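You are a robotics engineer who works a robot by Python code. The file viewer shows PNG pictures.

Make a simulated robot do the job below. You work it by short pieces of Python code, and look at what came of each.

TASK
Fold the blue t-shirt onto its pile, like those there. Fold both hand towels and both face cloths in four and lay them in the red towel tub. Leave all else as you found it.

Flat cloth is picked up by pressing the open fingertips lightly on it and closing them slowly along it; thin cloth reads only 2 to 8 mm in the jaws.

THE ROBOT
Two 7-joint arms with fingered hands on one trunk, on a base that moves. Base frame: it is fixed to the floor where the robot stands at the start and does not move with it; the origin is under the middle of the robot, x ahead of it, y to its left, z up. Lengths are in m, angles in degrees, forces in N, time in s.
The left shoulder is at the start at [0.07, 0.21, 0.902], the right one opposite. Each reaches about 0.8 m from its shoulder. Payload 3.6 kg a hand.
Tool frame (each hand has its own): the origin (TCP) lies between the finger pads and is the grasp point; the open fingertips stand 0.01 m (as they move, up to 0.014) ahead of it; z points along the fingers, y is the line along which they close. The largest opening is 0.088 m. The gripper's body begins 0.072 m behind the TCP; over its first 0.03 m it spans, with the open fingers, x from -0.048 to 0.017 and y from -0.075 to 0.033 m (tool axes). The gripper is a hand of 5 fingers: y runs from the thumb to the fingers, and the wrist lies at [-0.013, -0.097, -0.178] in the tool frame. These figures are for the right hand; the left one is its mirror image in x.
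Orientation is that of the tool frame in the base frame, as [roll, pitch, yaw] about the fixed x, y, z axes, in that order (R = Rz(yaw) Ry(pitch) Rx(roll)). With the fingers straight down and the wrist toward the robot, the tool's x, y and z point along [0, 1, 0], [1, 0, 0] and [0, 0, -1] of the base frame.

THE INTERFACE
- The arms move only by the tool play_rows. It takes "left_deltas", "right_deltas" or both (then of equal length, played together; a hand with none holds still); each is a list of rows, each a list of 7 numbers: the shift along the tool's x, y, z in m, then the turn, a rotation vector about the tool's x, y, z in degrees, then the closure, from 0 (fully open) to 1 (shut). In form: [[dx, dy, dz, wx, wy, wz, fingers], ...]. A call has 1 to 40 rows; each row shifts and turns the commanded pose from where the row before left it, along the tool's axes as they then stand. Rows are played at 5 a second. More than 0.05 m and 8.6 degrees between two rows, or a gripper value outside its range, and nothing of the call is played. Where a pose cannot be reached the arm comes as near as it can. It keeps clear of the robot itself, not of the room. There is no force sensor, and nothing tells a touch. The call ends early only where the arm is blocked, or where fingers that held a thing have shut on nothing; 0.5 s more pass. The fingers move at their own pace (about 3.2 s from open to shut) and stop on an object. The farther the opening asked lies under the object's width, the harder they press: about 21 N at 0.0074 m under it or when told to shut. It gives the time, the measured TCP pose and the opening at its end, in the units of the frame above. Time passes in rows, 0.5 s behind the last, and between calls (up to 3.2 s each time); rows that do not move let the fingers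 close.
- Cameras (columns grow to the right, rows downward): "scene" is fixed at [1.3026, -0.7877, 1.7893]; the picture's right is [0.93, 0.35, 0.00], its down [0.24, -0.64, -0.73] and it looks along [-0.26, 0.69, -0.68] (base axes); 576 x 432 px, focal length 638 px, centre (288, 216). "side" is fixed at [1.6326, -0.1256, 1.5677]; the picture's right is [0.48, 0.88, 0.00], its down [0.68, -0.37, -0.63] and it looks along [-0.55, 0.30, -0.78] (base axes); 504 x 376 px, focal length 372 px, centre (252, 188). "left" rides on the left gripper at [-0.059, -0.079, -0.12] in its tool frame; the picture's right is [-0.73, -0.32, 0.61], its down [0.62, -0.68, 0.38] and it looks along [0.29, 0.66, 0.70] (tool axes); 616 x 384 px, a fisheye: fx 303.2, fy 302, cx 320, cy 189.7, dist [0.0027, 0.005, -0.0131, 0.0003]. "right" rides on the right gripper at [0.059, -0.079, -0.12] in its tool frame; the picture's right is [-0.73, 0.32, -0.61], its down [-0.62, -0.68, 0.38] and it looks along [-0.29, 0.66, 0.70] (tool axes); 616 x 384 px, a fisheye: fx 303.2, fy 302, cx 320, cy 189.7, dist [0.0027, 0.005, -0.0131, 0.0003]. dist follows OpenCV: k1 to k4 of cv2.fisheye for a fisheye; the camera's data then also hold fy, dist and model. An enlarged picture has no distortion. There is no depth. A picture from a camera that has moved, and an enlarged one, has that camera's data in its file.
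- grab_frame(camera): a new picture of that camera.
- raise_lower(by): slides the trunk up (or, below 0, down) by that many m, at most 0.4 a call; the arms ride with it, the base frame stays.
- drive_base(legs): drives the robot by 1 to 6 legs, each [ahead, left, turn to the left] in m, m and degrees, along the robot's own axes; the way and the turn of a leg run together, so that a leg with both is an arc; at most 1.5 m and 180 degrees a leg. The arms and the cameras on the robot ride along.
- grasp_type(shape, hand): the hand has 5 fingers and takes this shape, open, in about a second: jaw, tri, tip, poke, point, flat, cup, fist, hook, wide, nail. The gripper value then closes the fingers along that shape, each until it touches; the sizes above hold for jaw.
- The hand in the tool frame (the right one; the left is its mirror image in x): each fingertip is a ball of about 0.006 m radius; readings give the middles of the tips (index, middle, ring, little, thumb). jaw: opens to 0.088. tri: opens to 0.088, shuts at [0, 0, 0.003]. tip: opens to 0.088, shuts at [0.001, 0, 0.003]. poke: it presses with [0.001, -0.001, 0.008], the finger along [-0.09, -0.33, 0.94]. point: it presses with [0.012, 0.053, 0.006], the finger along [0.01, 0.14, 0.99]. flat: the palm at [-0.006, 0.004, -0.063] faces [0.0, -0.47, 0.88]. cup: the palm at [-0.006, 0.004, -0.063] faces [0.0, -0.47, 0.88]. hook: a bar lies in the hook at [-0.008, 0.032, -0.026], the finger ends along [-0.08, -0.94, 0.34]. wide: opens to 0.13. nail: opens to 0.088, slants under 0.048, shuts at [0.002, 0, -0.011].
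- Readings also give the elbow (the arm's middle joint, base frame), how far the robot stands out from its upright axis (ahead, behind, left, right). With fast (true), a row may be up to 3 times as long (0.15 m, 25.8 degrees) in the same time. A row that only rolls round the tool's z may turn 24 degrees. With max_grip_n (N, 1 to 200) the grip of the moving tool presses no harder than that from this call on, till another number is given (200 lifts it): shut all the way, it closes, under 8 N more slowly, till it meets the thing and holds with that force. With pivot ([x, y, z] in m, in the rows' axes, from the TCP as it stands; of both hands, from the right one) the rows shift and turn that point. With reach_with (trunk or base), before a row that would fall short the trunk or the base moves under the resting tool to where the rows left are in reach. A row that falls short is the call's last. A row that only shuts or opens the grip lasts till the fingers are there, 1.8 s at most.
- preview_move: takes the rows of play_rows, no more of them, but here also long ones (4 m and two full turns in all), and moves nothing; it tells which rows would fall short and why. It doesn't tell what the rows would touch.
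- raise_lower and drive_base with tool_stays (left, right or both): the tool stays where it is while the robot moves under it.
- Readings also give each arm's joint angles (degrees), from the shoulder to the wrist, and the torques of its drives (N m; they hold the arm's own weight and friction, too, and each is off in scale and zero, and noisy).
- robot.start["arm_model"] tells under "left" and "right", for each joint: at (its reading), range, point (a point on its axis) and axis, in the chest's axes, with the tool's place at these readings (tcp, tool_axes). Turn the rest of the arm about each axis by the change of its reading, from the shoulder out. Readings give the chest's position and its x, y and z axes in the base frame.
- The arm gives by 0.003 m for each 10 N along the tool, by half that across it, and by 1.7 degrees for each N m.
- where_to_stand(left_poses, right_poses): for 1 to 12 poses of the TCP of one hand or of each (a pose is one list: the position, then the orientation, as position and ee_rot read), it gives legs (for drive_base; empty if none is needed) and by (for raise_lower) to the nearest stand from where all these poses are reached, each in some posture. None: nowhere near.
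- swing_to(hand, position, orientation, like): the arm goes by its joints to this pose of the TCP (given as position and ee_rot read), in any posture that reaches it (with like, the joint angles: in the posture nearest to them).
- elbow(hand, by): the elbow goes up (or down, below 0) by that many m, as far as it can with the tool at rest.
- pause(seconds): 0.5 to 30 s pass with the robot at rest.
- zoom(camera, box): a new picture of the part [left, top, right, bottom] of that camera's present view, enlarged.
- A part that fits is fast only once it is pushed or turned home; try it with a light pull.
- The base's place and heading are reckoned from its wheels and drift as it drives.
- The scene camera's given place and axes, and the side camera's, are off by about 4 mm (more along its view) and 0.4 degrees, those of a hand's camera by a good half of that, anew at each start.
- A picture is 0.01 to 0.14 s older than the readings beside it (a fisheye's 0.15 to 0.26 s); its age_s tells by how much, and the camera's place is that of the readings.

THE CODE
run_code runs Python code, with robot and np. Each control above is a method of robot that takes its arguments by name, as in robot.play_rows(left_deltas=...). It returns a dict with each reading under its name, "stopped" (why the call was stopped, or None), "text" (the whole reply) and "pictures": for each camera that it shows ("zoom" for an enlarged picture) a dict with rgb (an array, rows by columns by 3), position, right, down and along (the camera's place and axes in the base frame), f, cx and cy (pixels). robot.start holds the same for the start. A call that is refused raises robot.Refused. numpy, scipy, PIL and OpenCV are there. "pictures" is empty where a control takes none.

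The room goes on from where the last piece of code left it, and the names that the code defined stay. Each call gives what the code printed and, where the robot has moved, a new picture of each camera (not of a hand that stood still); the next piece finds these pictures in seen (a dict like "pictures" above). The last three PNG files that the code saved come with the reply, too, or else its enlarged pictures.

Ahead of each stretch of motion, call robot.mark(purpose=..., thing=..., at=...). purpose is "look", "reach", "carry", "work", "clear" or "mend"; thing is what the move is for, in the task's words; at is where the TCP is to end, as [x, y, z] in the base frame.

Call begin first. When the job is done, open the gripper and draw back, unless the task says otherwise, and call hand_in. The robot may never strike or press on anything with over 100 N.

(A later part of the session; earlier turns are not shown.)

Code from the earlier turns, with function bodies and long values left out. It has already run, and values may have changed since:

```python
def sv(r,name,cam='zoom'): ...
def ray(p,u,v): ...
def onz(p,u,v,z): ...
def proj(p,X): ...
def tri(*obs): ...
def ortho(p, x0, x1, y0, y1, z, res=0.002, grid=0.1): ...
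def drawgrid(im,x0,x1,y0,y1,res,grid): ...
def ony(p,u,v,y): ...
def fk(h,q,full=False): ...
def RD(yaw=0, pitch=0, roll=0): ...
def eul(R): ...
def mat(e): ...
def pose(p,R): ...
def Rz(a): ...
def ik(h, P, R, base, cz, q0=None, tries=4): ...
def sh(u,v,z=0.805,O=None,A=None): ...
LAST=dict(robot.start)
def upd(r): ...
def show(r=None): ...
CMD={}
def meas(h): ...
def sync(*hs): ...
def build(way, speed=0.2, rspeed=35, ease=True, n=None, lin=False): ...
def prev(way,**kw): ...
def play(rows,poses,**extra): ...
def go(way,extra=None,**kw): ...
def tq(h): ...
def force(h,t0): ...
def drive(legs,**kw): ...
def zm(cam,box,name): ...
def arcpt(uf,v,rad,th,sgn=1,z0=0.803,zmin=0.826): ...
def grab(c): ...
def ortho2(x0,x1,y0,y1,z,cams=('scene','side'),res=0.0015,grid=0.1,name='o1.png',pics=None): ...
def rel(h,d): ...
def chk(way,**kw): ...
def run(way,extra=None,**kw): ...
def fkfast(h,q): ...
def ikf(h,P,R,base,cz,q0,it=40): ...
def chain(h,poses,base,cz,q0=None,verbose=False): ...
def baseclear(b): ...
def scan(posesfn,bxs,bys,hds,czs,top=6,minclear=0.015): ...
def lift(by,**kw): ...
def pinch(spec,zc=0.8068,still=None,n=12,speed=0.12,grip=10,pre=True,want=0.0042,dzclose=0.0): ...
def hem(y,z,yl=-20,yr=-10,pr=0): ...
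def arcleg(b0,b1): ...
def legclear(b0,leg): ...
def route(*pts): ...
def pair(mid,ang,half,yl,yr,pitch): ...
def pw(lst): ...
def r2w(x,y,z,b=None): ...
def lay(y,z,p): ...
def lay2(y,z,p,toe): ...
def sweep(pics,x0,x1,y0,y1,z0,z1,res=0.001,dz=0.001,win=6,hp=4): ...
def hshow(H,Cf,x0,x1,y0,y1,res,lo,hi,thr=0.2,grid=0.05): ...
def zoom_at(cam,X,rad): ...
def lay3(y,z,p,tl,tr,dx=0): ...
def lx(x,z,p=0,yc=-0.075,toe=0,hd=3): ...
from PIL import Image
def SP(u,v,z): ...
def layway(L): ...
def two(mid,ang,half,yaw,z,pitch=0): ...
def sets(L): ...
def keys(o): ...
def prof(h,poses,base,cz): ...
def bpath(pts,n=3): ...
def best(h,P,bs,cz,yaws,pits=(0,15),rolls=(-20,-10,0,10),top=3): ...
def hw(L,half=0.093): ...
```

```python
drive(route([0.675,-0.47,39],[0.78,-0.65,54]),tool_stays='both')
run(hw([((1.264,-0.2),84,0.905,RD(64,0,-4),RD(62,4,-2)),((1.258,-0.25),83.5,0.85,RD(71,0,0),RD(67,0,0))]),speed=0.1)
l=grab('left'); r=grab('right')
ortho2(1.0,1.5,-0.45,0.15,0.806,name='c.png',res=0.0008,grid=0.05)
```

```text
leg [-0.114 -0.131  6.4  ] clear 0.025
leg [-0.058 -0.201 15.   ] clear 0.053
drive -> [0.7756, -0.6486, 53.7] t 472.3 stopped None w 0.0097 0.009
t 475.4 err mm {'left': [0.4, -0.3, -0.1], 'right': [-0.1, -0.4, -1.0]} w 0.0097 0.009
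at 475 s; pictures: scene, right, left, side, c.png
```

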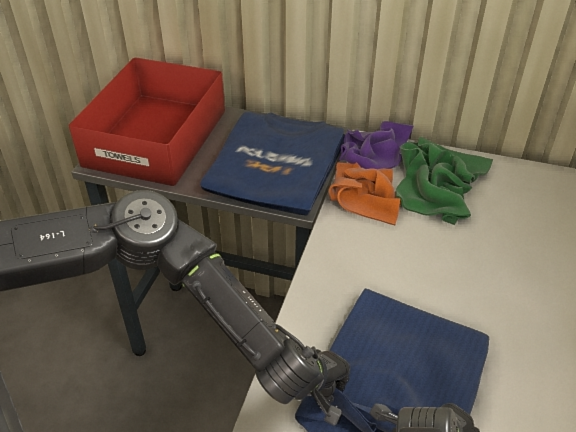

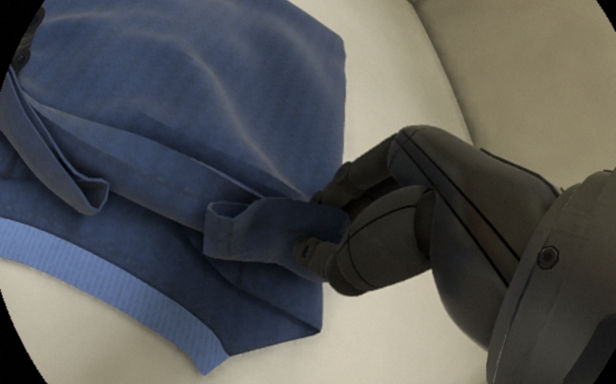

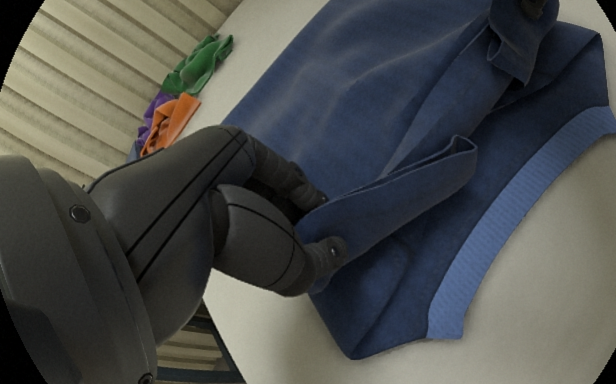

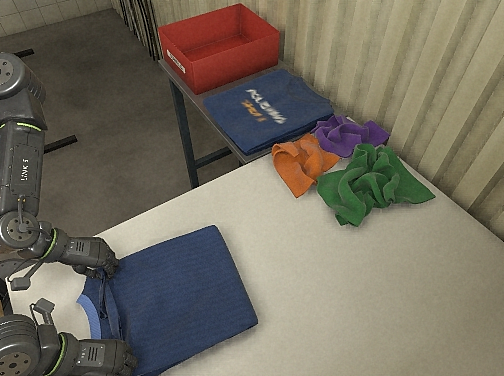

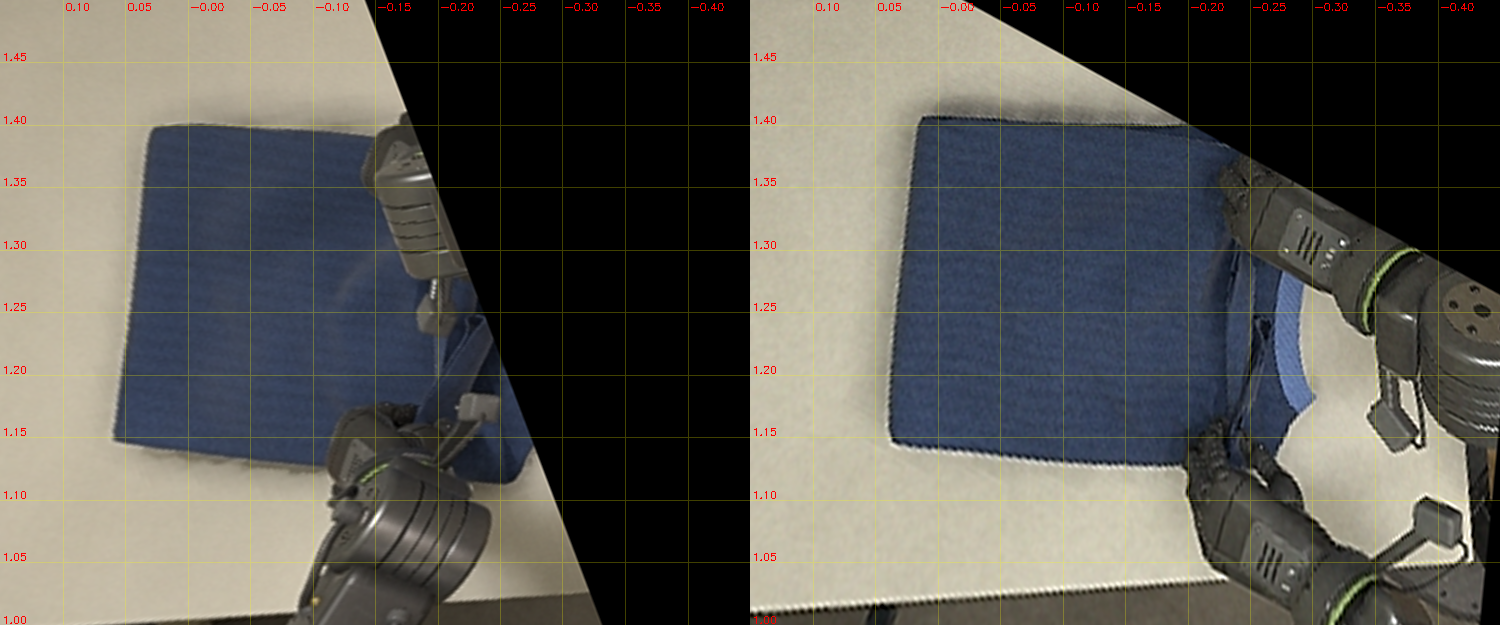

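```python
Image.fromarray(np.hstack([ortho(l,1.08,1.44,-0.38,-0.16,0.805,res=0.0004,grid=0.02),ortho(r,1.08,1.44,-0.38,-0.16,0.805,res=0.0004,grid=0.02)])).save('a.png')
for nm,p,u,v in [('L corner',l,352,359),('L tip base',l,428,338),('L tip',l,463,339),('R corner',r,321,333),('R tip base',r,230,356),('R tip',r,205,375),('R corner by L',l,601,35),('R tipbase by L',l,609,105)]:
    print(nm,onz(p,u,v,0.804))
print(tri((r,321,333),(l,601,35)),tri((r,230,356),(l,609,105)))
print(meas('left')[0],meas('right')[0])
```

```text
L corner [ 1.1135 -0.2711  0.804 ]
L tip base [ 1.1564 -0.2973  0.804 ]
L tip [ 1.1686 -0.313   0.804 ]
R corner [ 1.3913 -0.3023  0.804 ]
R tip base [ 1.3287 -0.3202  0.804 ]
R tip [ 1.315  -0.3323  0.804 ]
R corner by L [ 1.3972 -0.3034  0.804 ]
R tipbase by L [ 1.3326 -0.3217  0.804 ]
(array([ 1.3838, -0.3041,  0.8146]), [0.0013, 0.0013]) (array([ 1.3266, -0.321 ,  0.8107]), [0.0013, 0.0013])
[ 1.166  -0.2398  0.8499] [ 1.3503 -0.2609  0.849 ]
at 475 s; pictures: a.png
```

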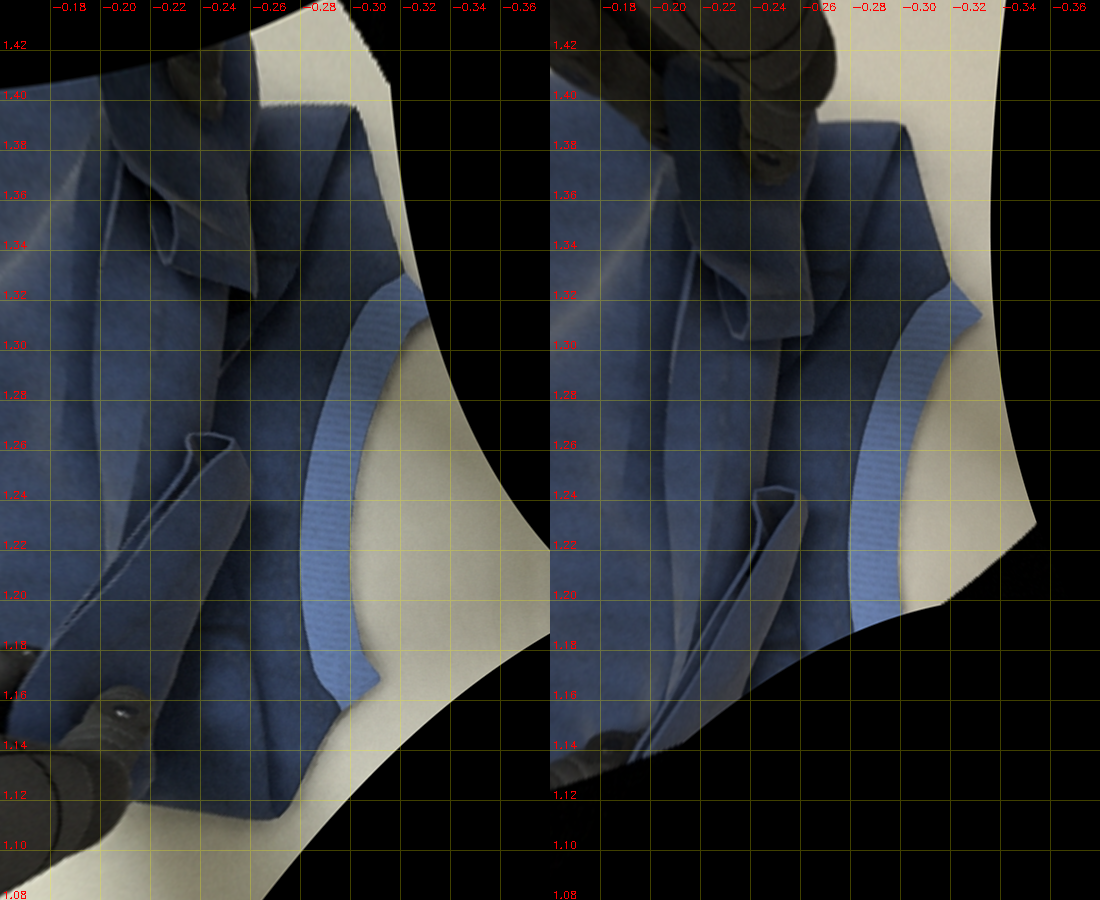

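```python
def atF(F,R,g,wmin=0.012):
    w=max(0.088*(1-g),wmin); return np.array(F)-R@np.array([0,w/2+0.006,0.003])
FL=np.array([1.161,-0.2585]); FR=np.array([1.355,-0.279])
run({'left':[(atF((*FL,0.819),RD(72,3),1.0),RD(72,3),None)],'right':[(atF((*FR,0.819),RD(73,3),1.0),RD(73,3),None)]},speed=0.06)
l=grab('left'); r=grab('right')
robot.mark(purpose='reach',thing='blue t-shirt, all layers at the shoulders',at=[1.35,-0.29,0.81])
run({'left':[(atF((*FL,0.819),RD(72,9),0.47),RD(72,9),0.47)],'right':[(atF((*FR,0.819),RD(73,9),0.42),RD(73,9),0.42)]},n=9,ease=False)
Image.fromarray(np.hstack([l['rgb'],r['rgb']])).save('a.png')
zm('left',[250,130,480,360],'b.png'); zm('right',[170,140,400,370],'c.png')
```

```text
t 477.0 err mm {'left': [0.5, -0.7, 0.4], 'right': [-0.1, -0.7, 0.7]} w 0.0097 0.009
t 479.2 err mm {'left': [0.4, -0.5, -0.2], 'right': [0.1, -0.9, 0.1]} w 0.0452 0.0503
at 479 s; pictures: scene, right, left, side, a.png, b.png, c.png
```

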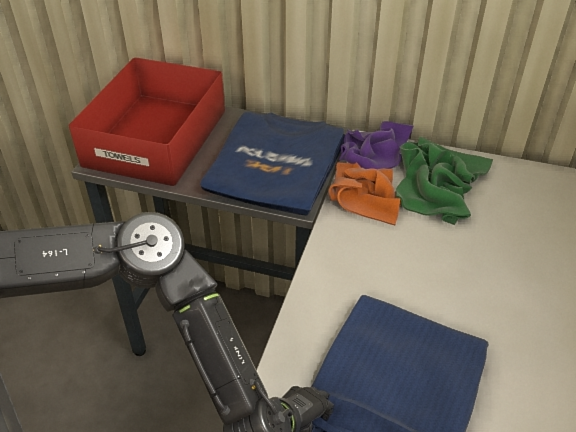

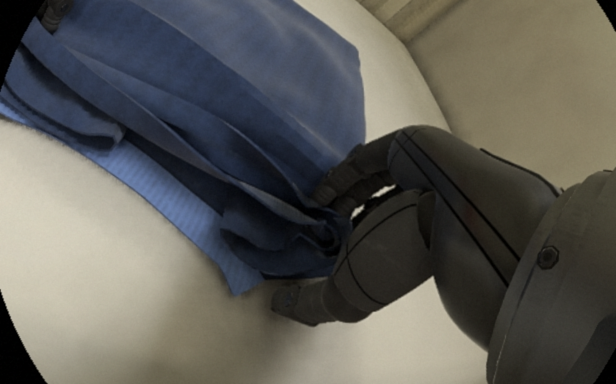

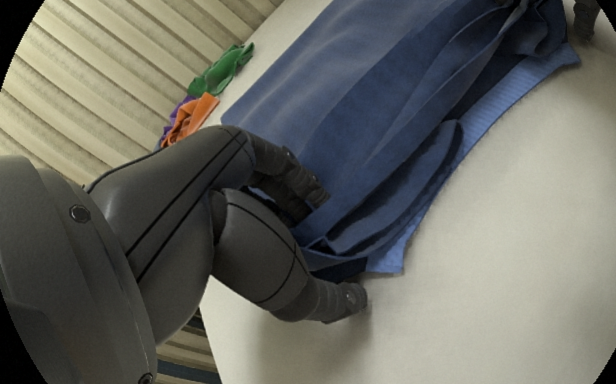

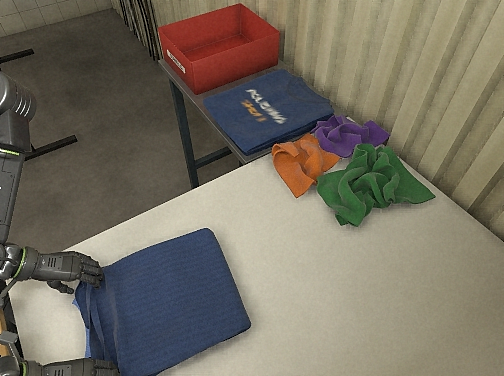

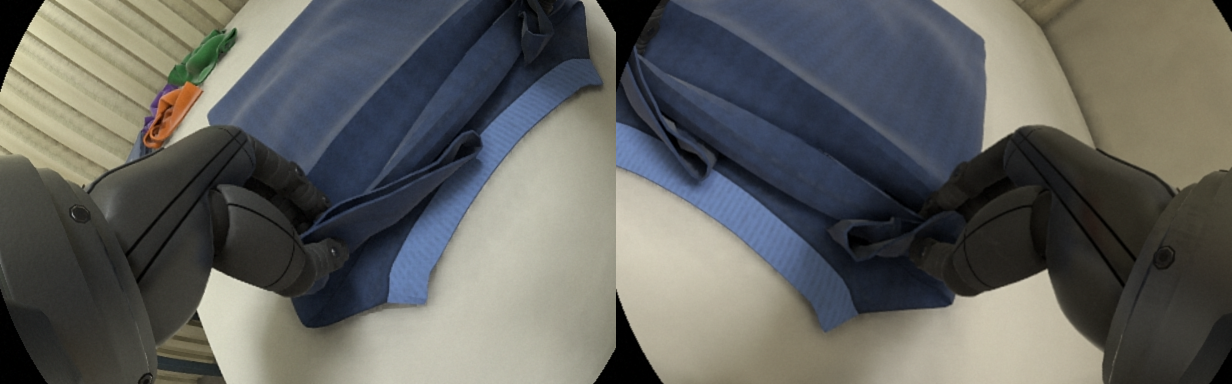

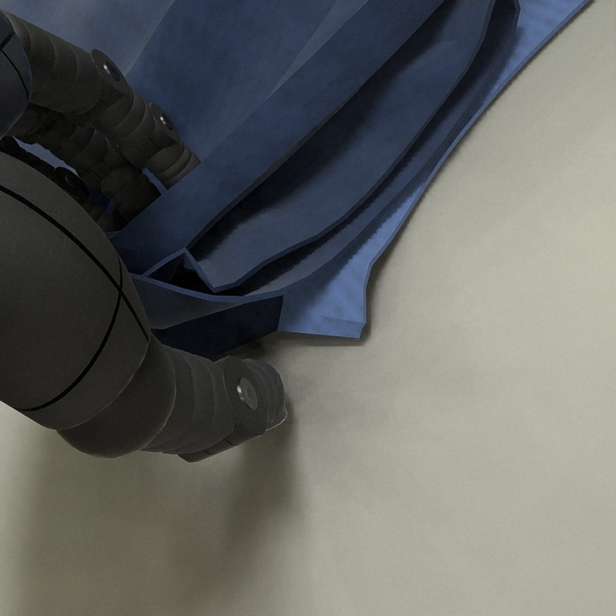

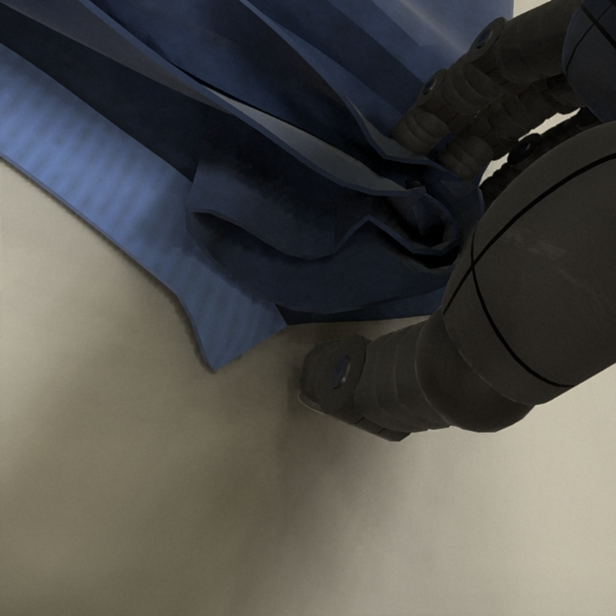

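```python
T0={h:tq(h) for h in ('left','right')}
go({'left':[(atF((*FL,0.8115),RD(72,9),0.47),None,None)],'right':[(atF((*FR,0.8115),RD(73,9),0.42),None,None)]},n=3,ease=False)
print({h:force(h,T0[h]) for h in T0},LAST['left_fingertips'],LAST['right_fingertips'])
W={'left':[(atF((*FL,0.8115),RD(72,p),g),RD(72,p),g) for p,g in [(13,0.65),(17,0.82),(18,1.0)]],'right':[(atF((*FR,0.8115),RD(73,p),g),RD(73,p),g) for p,g in [(13,0.62),(17,0.81),(18,1.0)]]}
print(chk(W,n=13,ease=False)[0])
```

```text
t 480.4 err mm {'left': [-0.3, -1.2, 4.6], 'right': [-0.9, -1.5, 5.0]} w 0.0464 0.0503
{'left': array([-0.6, -1.3,  9.8]), 'right': array([-0.1, -5.3, 14.7])} [[-0.0054, 0.0292, 0.0048], [0.0096, 0.0306, 0.0041], [0.0228, 0.0291, -0.0006], [0.0358, 0.0313, -0.0097], [0.0001, -0.0303, 0.0027]] [[0.0041, 0.0314, 0.0043], [-0.009, 0.0312, 0.0034], [-0.0231, 0.0322, -0.0002], [-0.0361, 0.0328, -0.0098], [-0.001, -0.0314, 0.0016]]
True
at 481 s; pictures: scene, side
```

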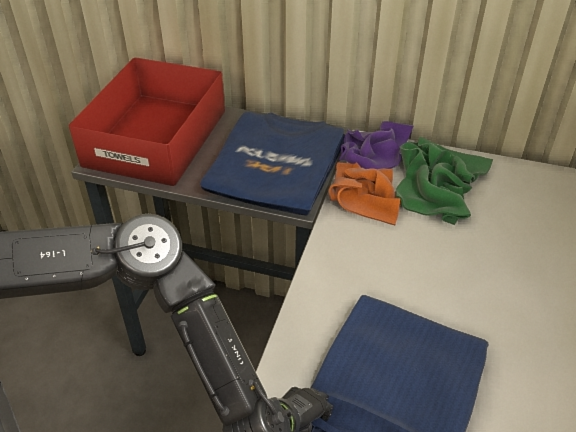

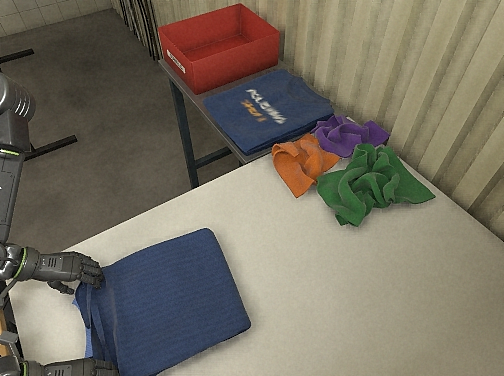

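```python
go(W,n=13,ease=False,extra={'max_grip_n':14})
print({h:force(h,T0[h]) for h in T0},LAST['left_fingertips'],LAST['right_fingertips'])
zm('left',[250,130,480,360],'b.png'); zm('right',[170,140,400,370],'c.png')
```

```text
t 484.8 err mm {'left': [0.3, -1.1, 2.2], 'right': [-0.5, -0.9, 2.3]} w 0.0133 0.0156
{'left': array([-0.1, -2.5,  4.6]), 'right': array([2.7, 4.6, 1.6])} [[-0.0049, 0.0128, 0.0031], [0.0089, 0.0144, 0.0016], [0.0223, 0.0111, 0.0014], [0.0345, 0.0112, -0.01], [-0.0021, -0.0025, -0.0007]] [[0.0053, 0.0135, 0.0022], [-0.0093, 0.0133, 0.0019], [-0.023, 0.0093, -0.0005], [-0.0363, 0.0126, -0.0092], [0.0003, -0.005, 0.0003]]
at 485 s; pictures: scene, right, left, side, b.png, c.png
```

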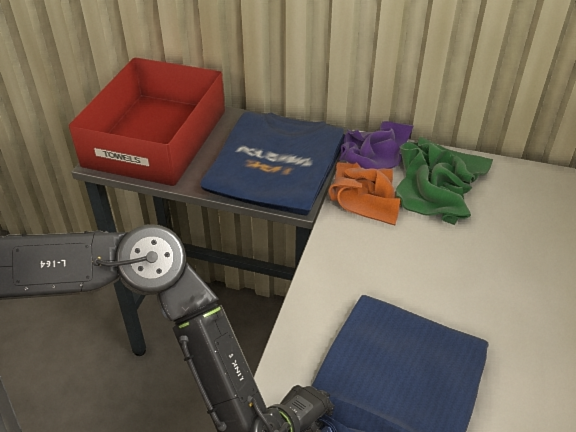

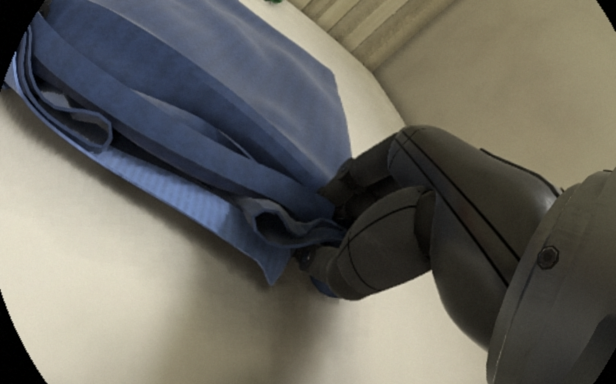

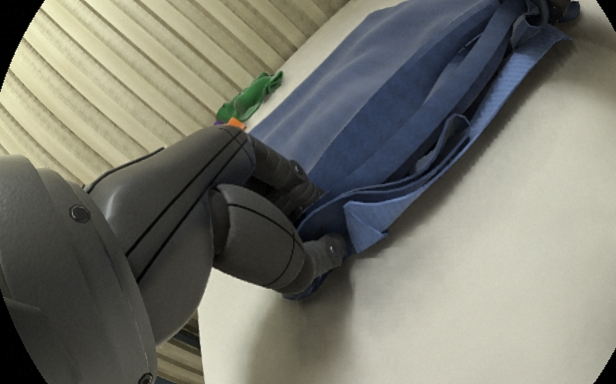

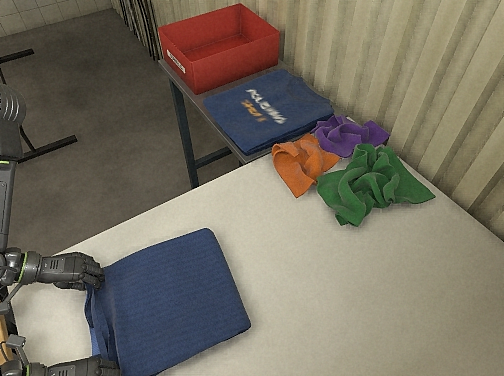

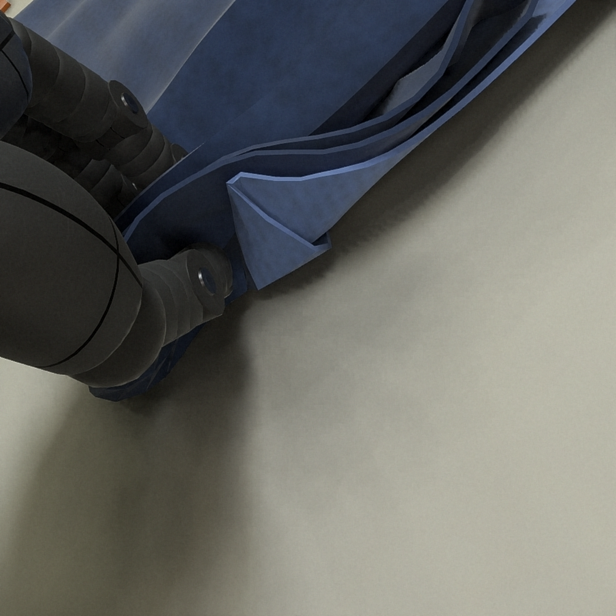

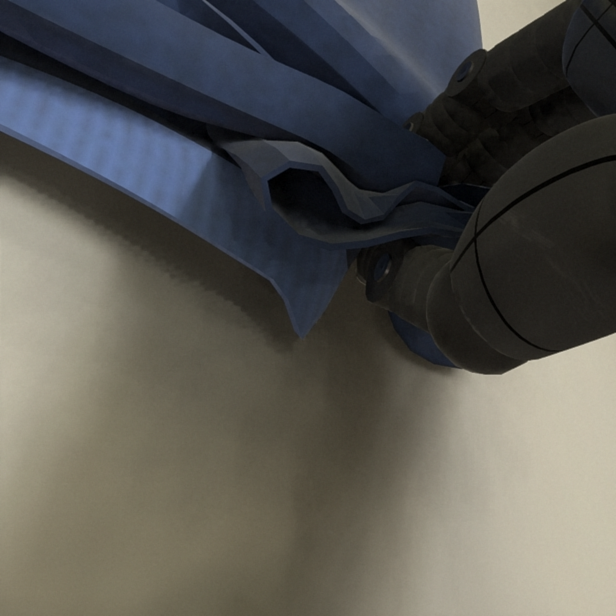

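```python
robot.mark(purpose='carry',thing='blue t-shirt',at=[0.93,0.52,0.86])
PL0=CMD['left'][0].copy(); PR0=CMD['right'][0].copy(); print(PL0,PR0)
ax=np.array([np.cos(np.radians(85)),np.sin(np.radians(85)),0])
run({'left':[(PL0+ax*0.005+[0,0,0.025],None,None),(PL0+ax*0.04+[0,0,0.09],RD(72,15),None)],'right':[(PR0+ax*0.005+[0,0,0.025],None,None),(PR0+ax*0.04+[0,0,0.09],RD(73,15),None)]},speed=0.08)
zm('left',[250,130,480,360],'b.png'); zm('right',[170,140,400,370],'c.png')
```

```text
[ 1.1572 -0.2702  0.8106] [ 1.3514 -0.2908  0.8106]
t 487.5 err mm {'left': [0.0, -0.3, -0.0], 'right': [0.2, -0.9, -0.4]} w 0.0121 0.0082
at 487 s; pictures: scene, right, left, side, b.png, c.png
```

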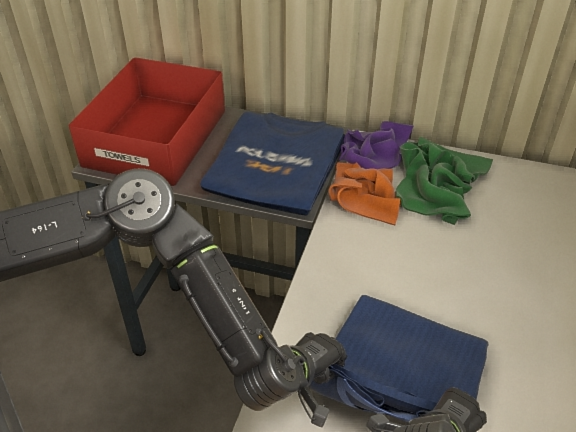

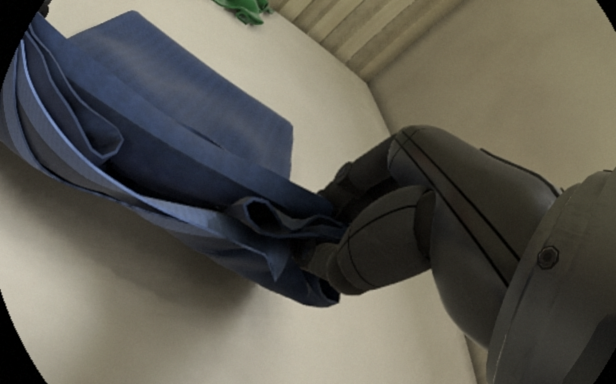

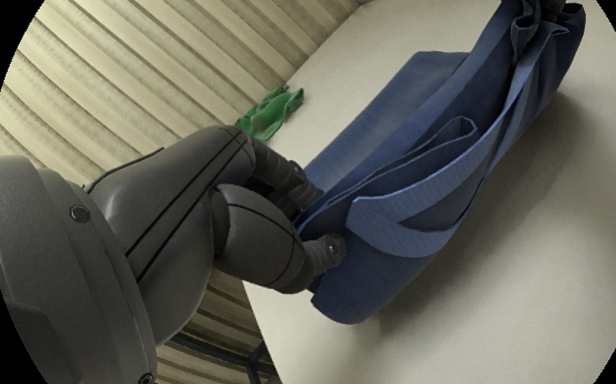

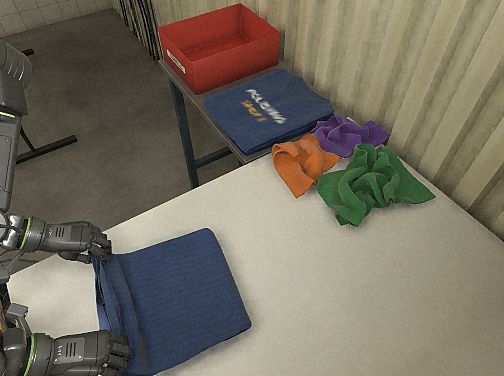

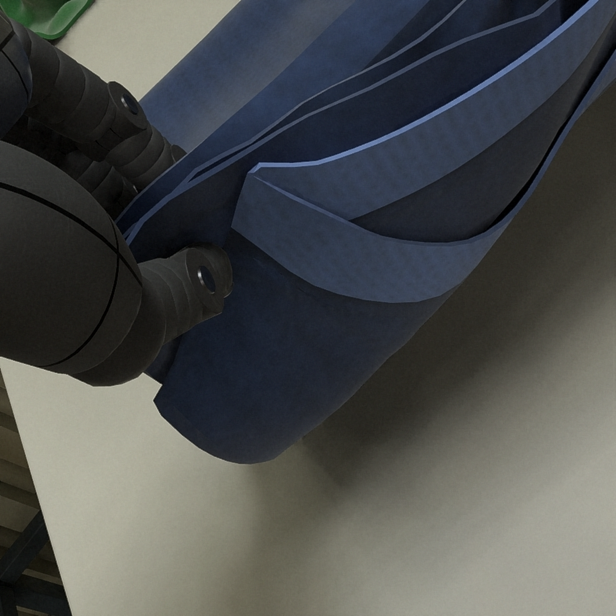

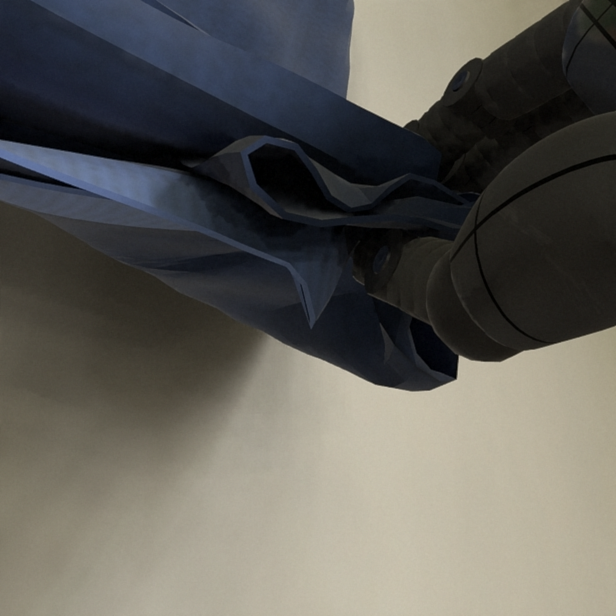

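```python
HALF=0.0975
run(hw([((1.258,-0.2),84,1.02,RD(72,12),RD(72,12)),((1.24,-0.19),80,1.13,RD(69,10),RD(68,10)),((1.19,-0.22),70,1.2,RD(60,10),RD(58,10))],half=HALF),speed=0.12)
zm('scene',[280,170,520,410],'a.png')
```

```text
t 492.1 err mm {'left': [-1.2, -1.0, 0.0], 'right': [-0.1, -1.0, -1.0]} w 0.0121 0.0082
at 492 s; pictures: scene, right, left, side, a.png
```

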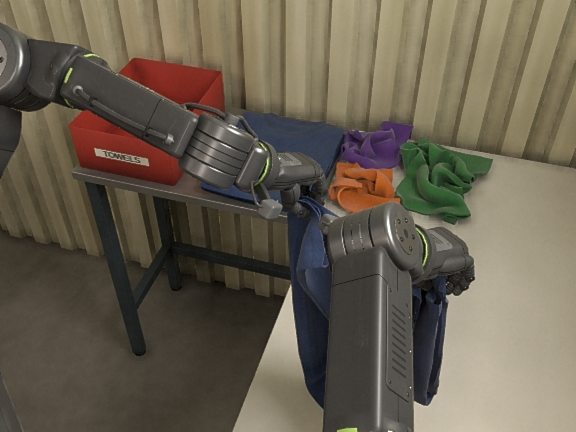

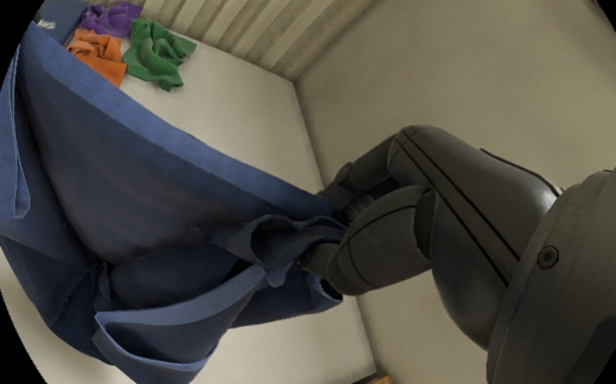

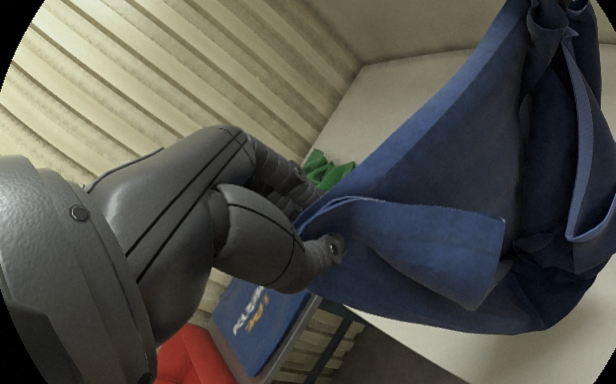

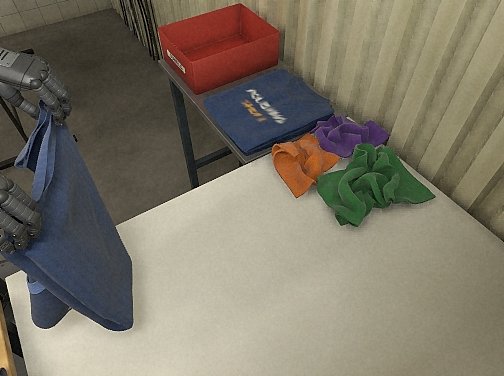

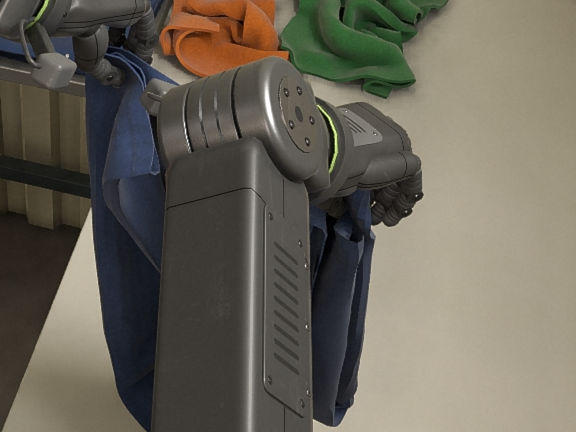

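```python
zs_=zm('side',[0,130,170,345],'a.png'); zr_=zm('right',[0,120,360,384],'b.png'); zl_=zm('left',[380,0,616,345],'c.png')
print(meas('left')[0],meas('right')[0])
```

```text
[ 1.0972 -0.1877  1.2   ] [ 1.2815 -0.2543  1.199 ]
at 494 s; pictures: a.png, b.png, c.png
```

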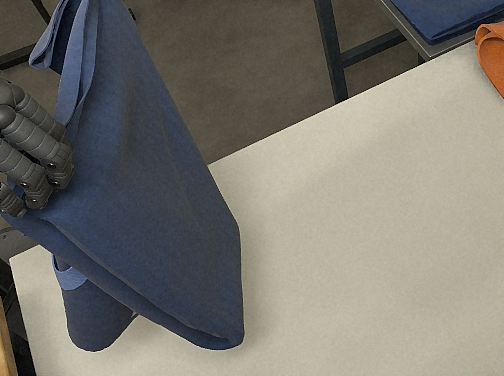

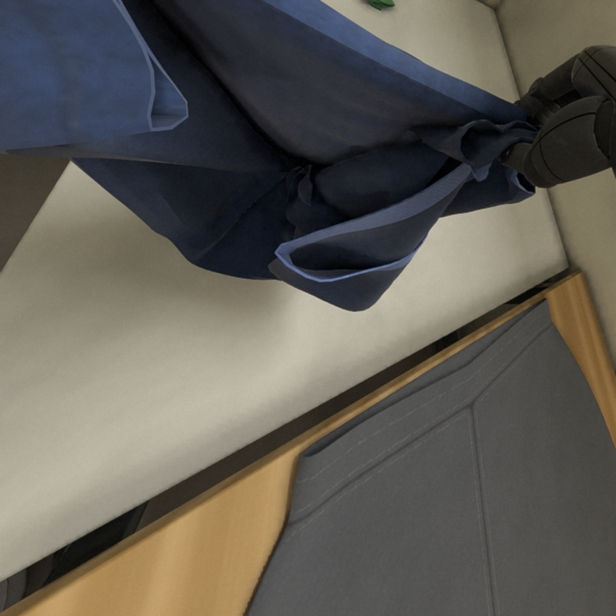

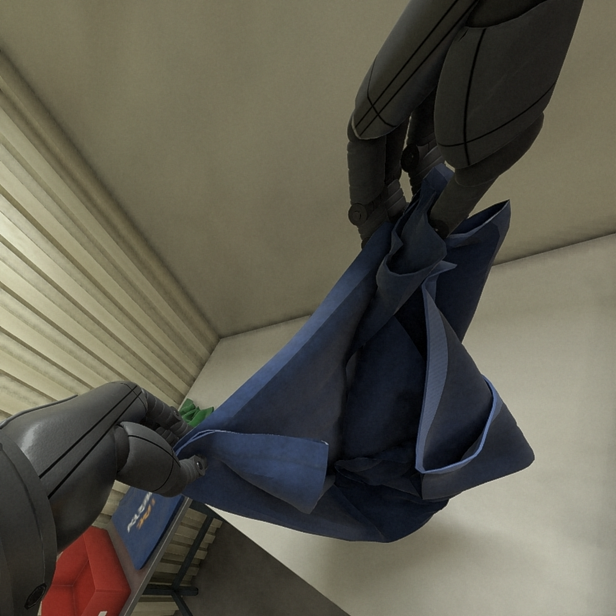

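```python
robot.mark(purpose='mend',thing='blue t-shirt',at=[1.43,-0.25,0.83])
b=LAST['robot x, y, heading']; hd=b[2]
mid=np.array(b[:2])+Rz(hd)[:2,:2]@np.array([0.50,0.0])
run(hw([(mid,hd,1.25,RD(hd-12,10),RD(hd-12,10))],half=HALF),speed=0.12)
drive(route([0.675,-0.49,36],[0.68,-0.3,15],[0.735,-0.15,3]))
print(meas('left')[0],meas('right')[0])
```

```text
t 496.9 err mm {'left': [-1.2, -0.5, -0.3], 'right': [-0.9, -0.3, -0.7]} w 0.0121 0.0082
leg [  0.041   0.184 -17.7  ] clear 0.061
leg [  0.087   0.17  -21.   ] clear 0.054
leg [  0.078   0.14  -12.   ] clear 0.049
drive -> [0.7364, -0.1533, 2.0] t 501.5 stopped None w 0.0113 0.0059
[ 1.2304 -0.0377  1.2498] [ 1.2369 -0.2328  1.2497]
at 502 s; pictures: scene, right, left, side
```

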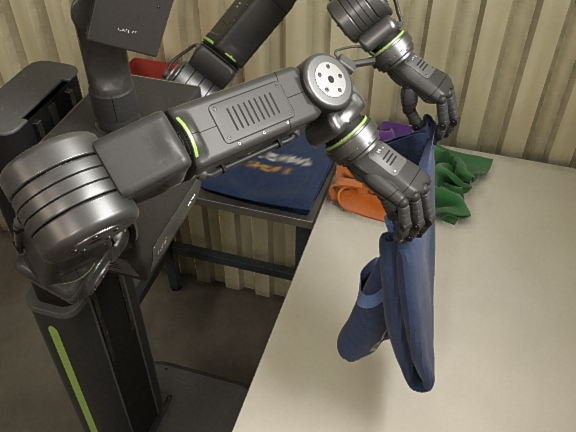

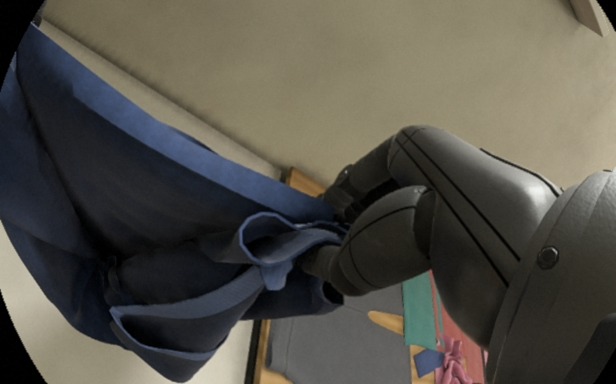

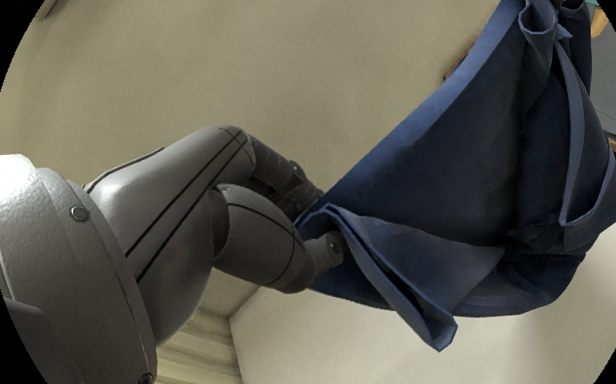

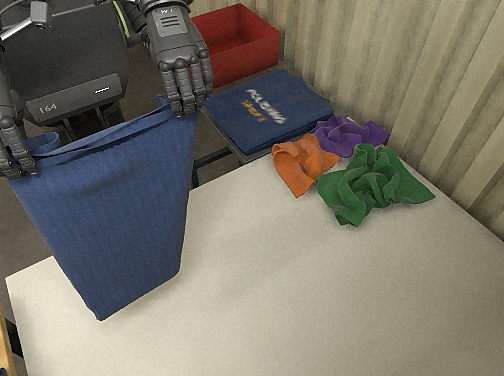

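```python
run(hw([((1.16,-0.137),2,1.18,RD(-10,5),RD(-10,5)),((1.135,-0.138),2,1.11,RD(-10,0),RD(-10,0)),((1.25,-0.134),2,1.01,RD(-10,5),RD(-10,5)),((1.36,-0.13),2,0.90,RD(-10,10),RD(-10,10)),((1.425,-0.128),2,0.84,RD(-10,12),RD(-10,12))],half=HALF),speed=0.13)
ortho2(1.0,1.55,-0.4,0.15,0.806,name='c.png',res=0.0008,grid=0.05)
```

```text
t 511.4 err mm {'left': [0.2, -0.4, 0.3], 'right': [0.8, -0.4, -0.2]} w 0.0113 0.0047
at 511 s; pictures: scene, right, left, side, c.png
```

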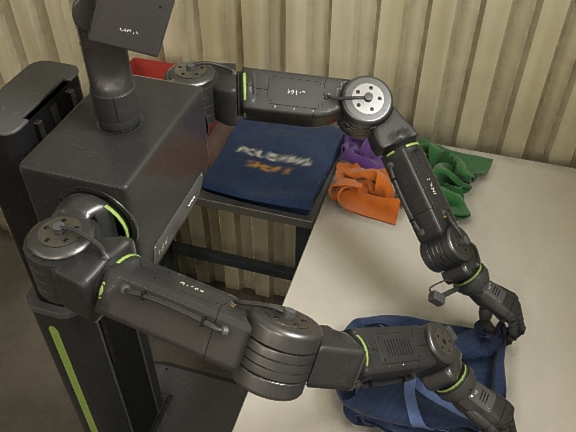

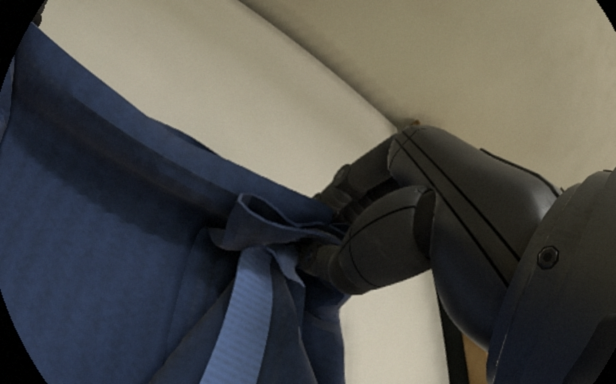

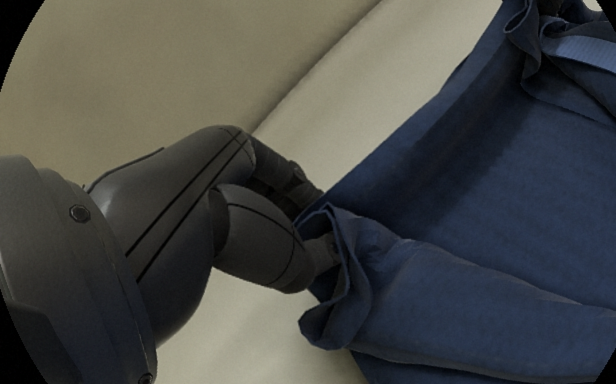

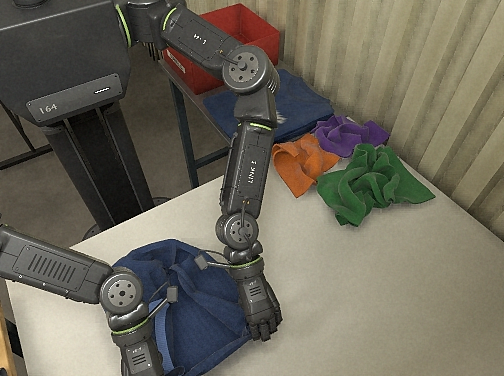

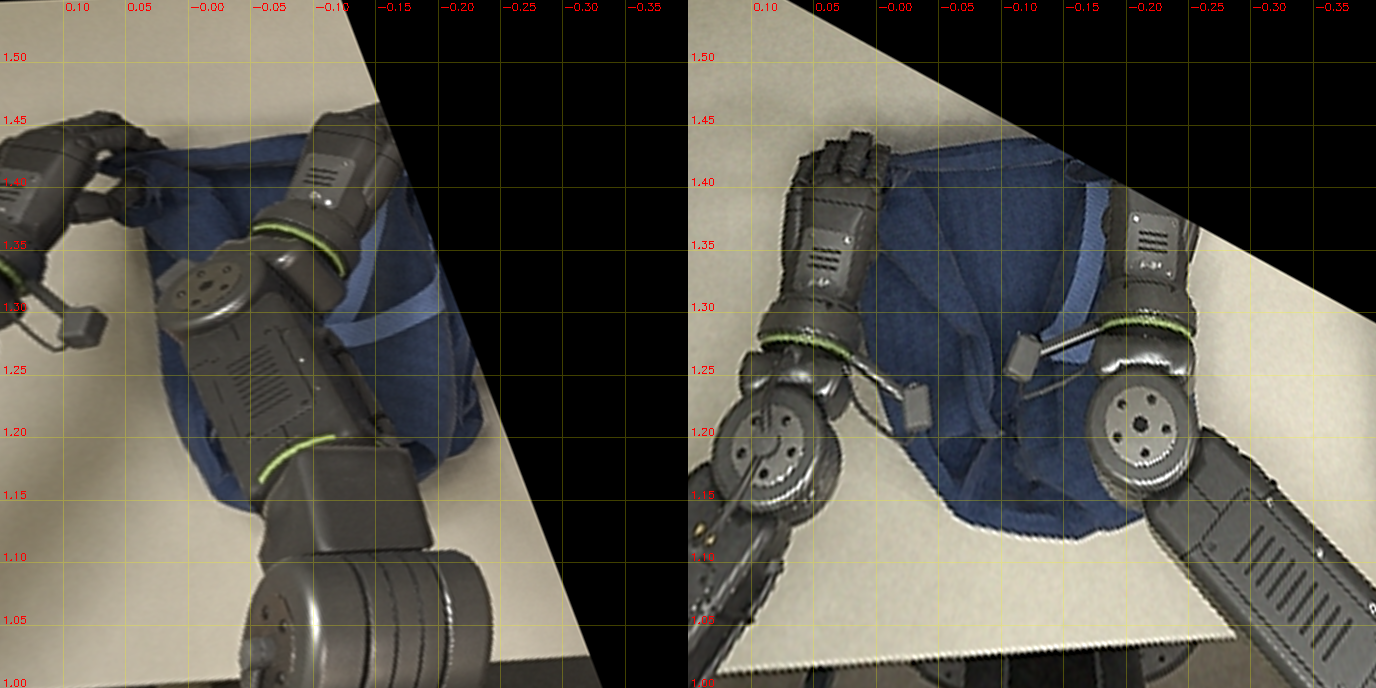

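```python
run(hw([((1.44,-0.128),2,0.822,RD(-8,16),RD(-10,16))],half=HALF),speed=0.06)
PL=CMD['left'][0].copy()
run({'left':[(PL+[0.016,0,0.0],RD(-6,20),0.6)]},n=6,ease=False)
run({'left':[(PL+[0.04,0,0.004],RD(-5,24),None),(PL+[0.045,0.005,0.05],RD(-5,22),None),((1.36,0.06,0.97),RD(-10,5),0.45),((1.2,0.02,0.99),RD(-25,-5),0.45)]},speed=0.15)
ortho2(1.0,1.55,-0.4,0.15,0.806,name='c.png',res=0.0008,grid=0.05)
```

```text
t 513.3 err mm {'left': [0.4, -0.1, 0.2], 'right': [-0.2, -0.3, 1.0]} w 0.0113 0.0047
t 515.0 err mm {'left': [0.4, -0.3, 0.4]} w 0.0363 0.0047
t 518.9 err mm {'left': [0.4, 1.0, -0.4]} w 0.0476 0.0047
at 519 s; pictures: scene, right, left, side, c.png
```

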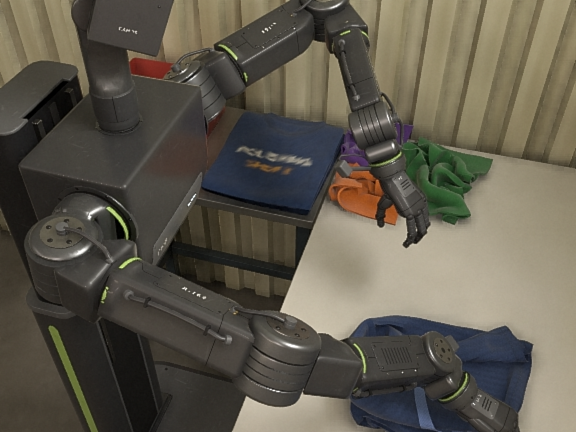

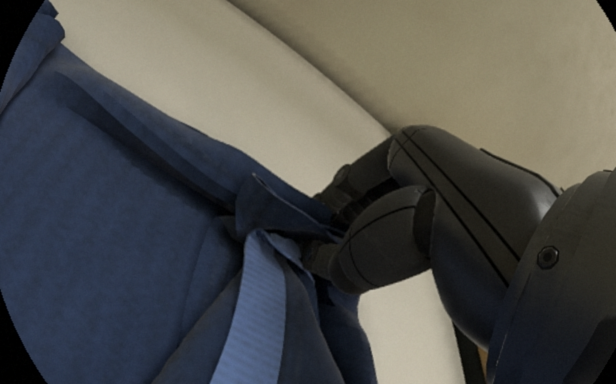

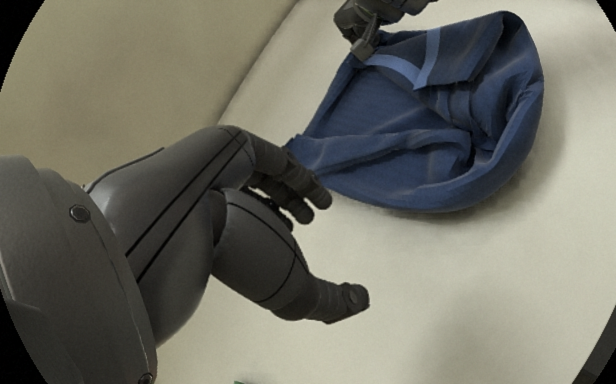

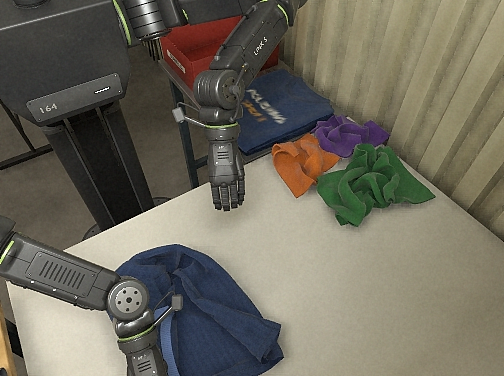

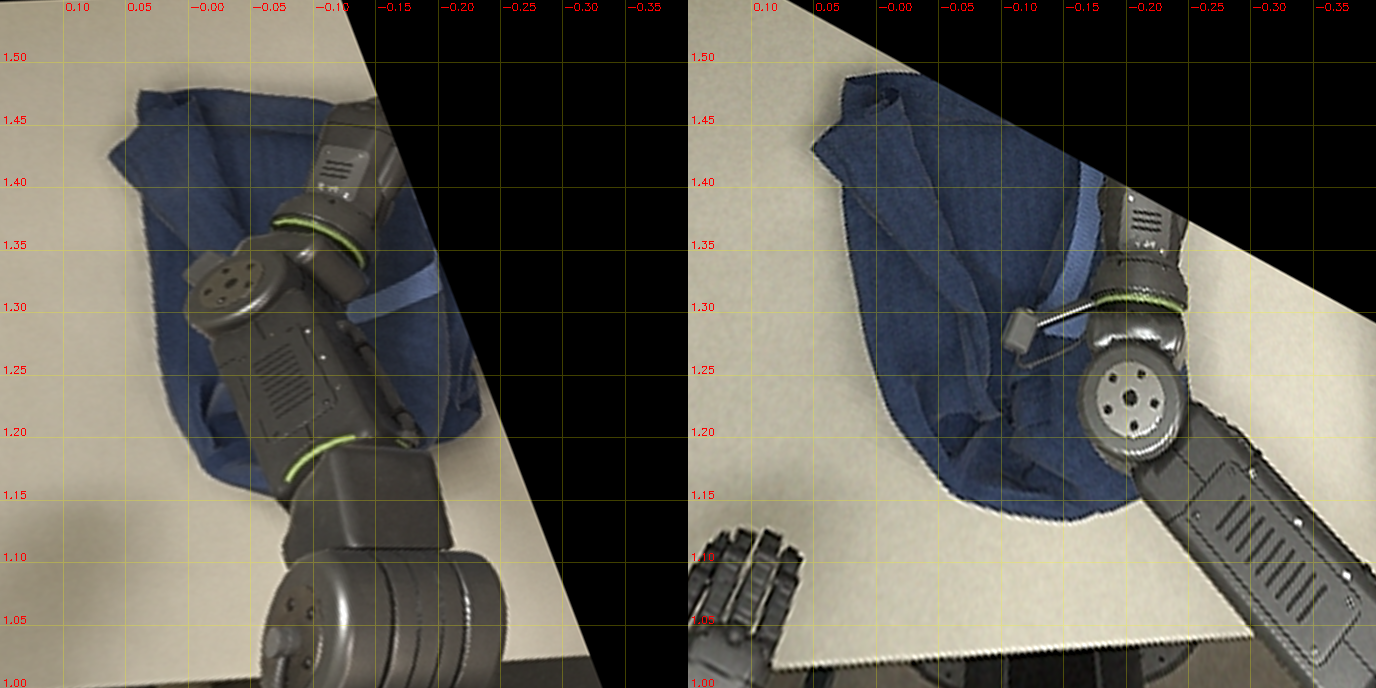

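```python
l=grab('left'); zl0=zm('left',[320,0,550,220],'a.png')
Image.fromarray(ortho(l,1.1,1.52,-0.32,0.1,0.82,res=0.0005,grid=0.05)).save('b.png')
zsc=zm('scene',[335,305,505,432],'c.png')
```

```text
at 519 s; pictures: a.png, b.png, c.png
```

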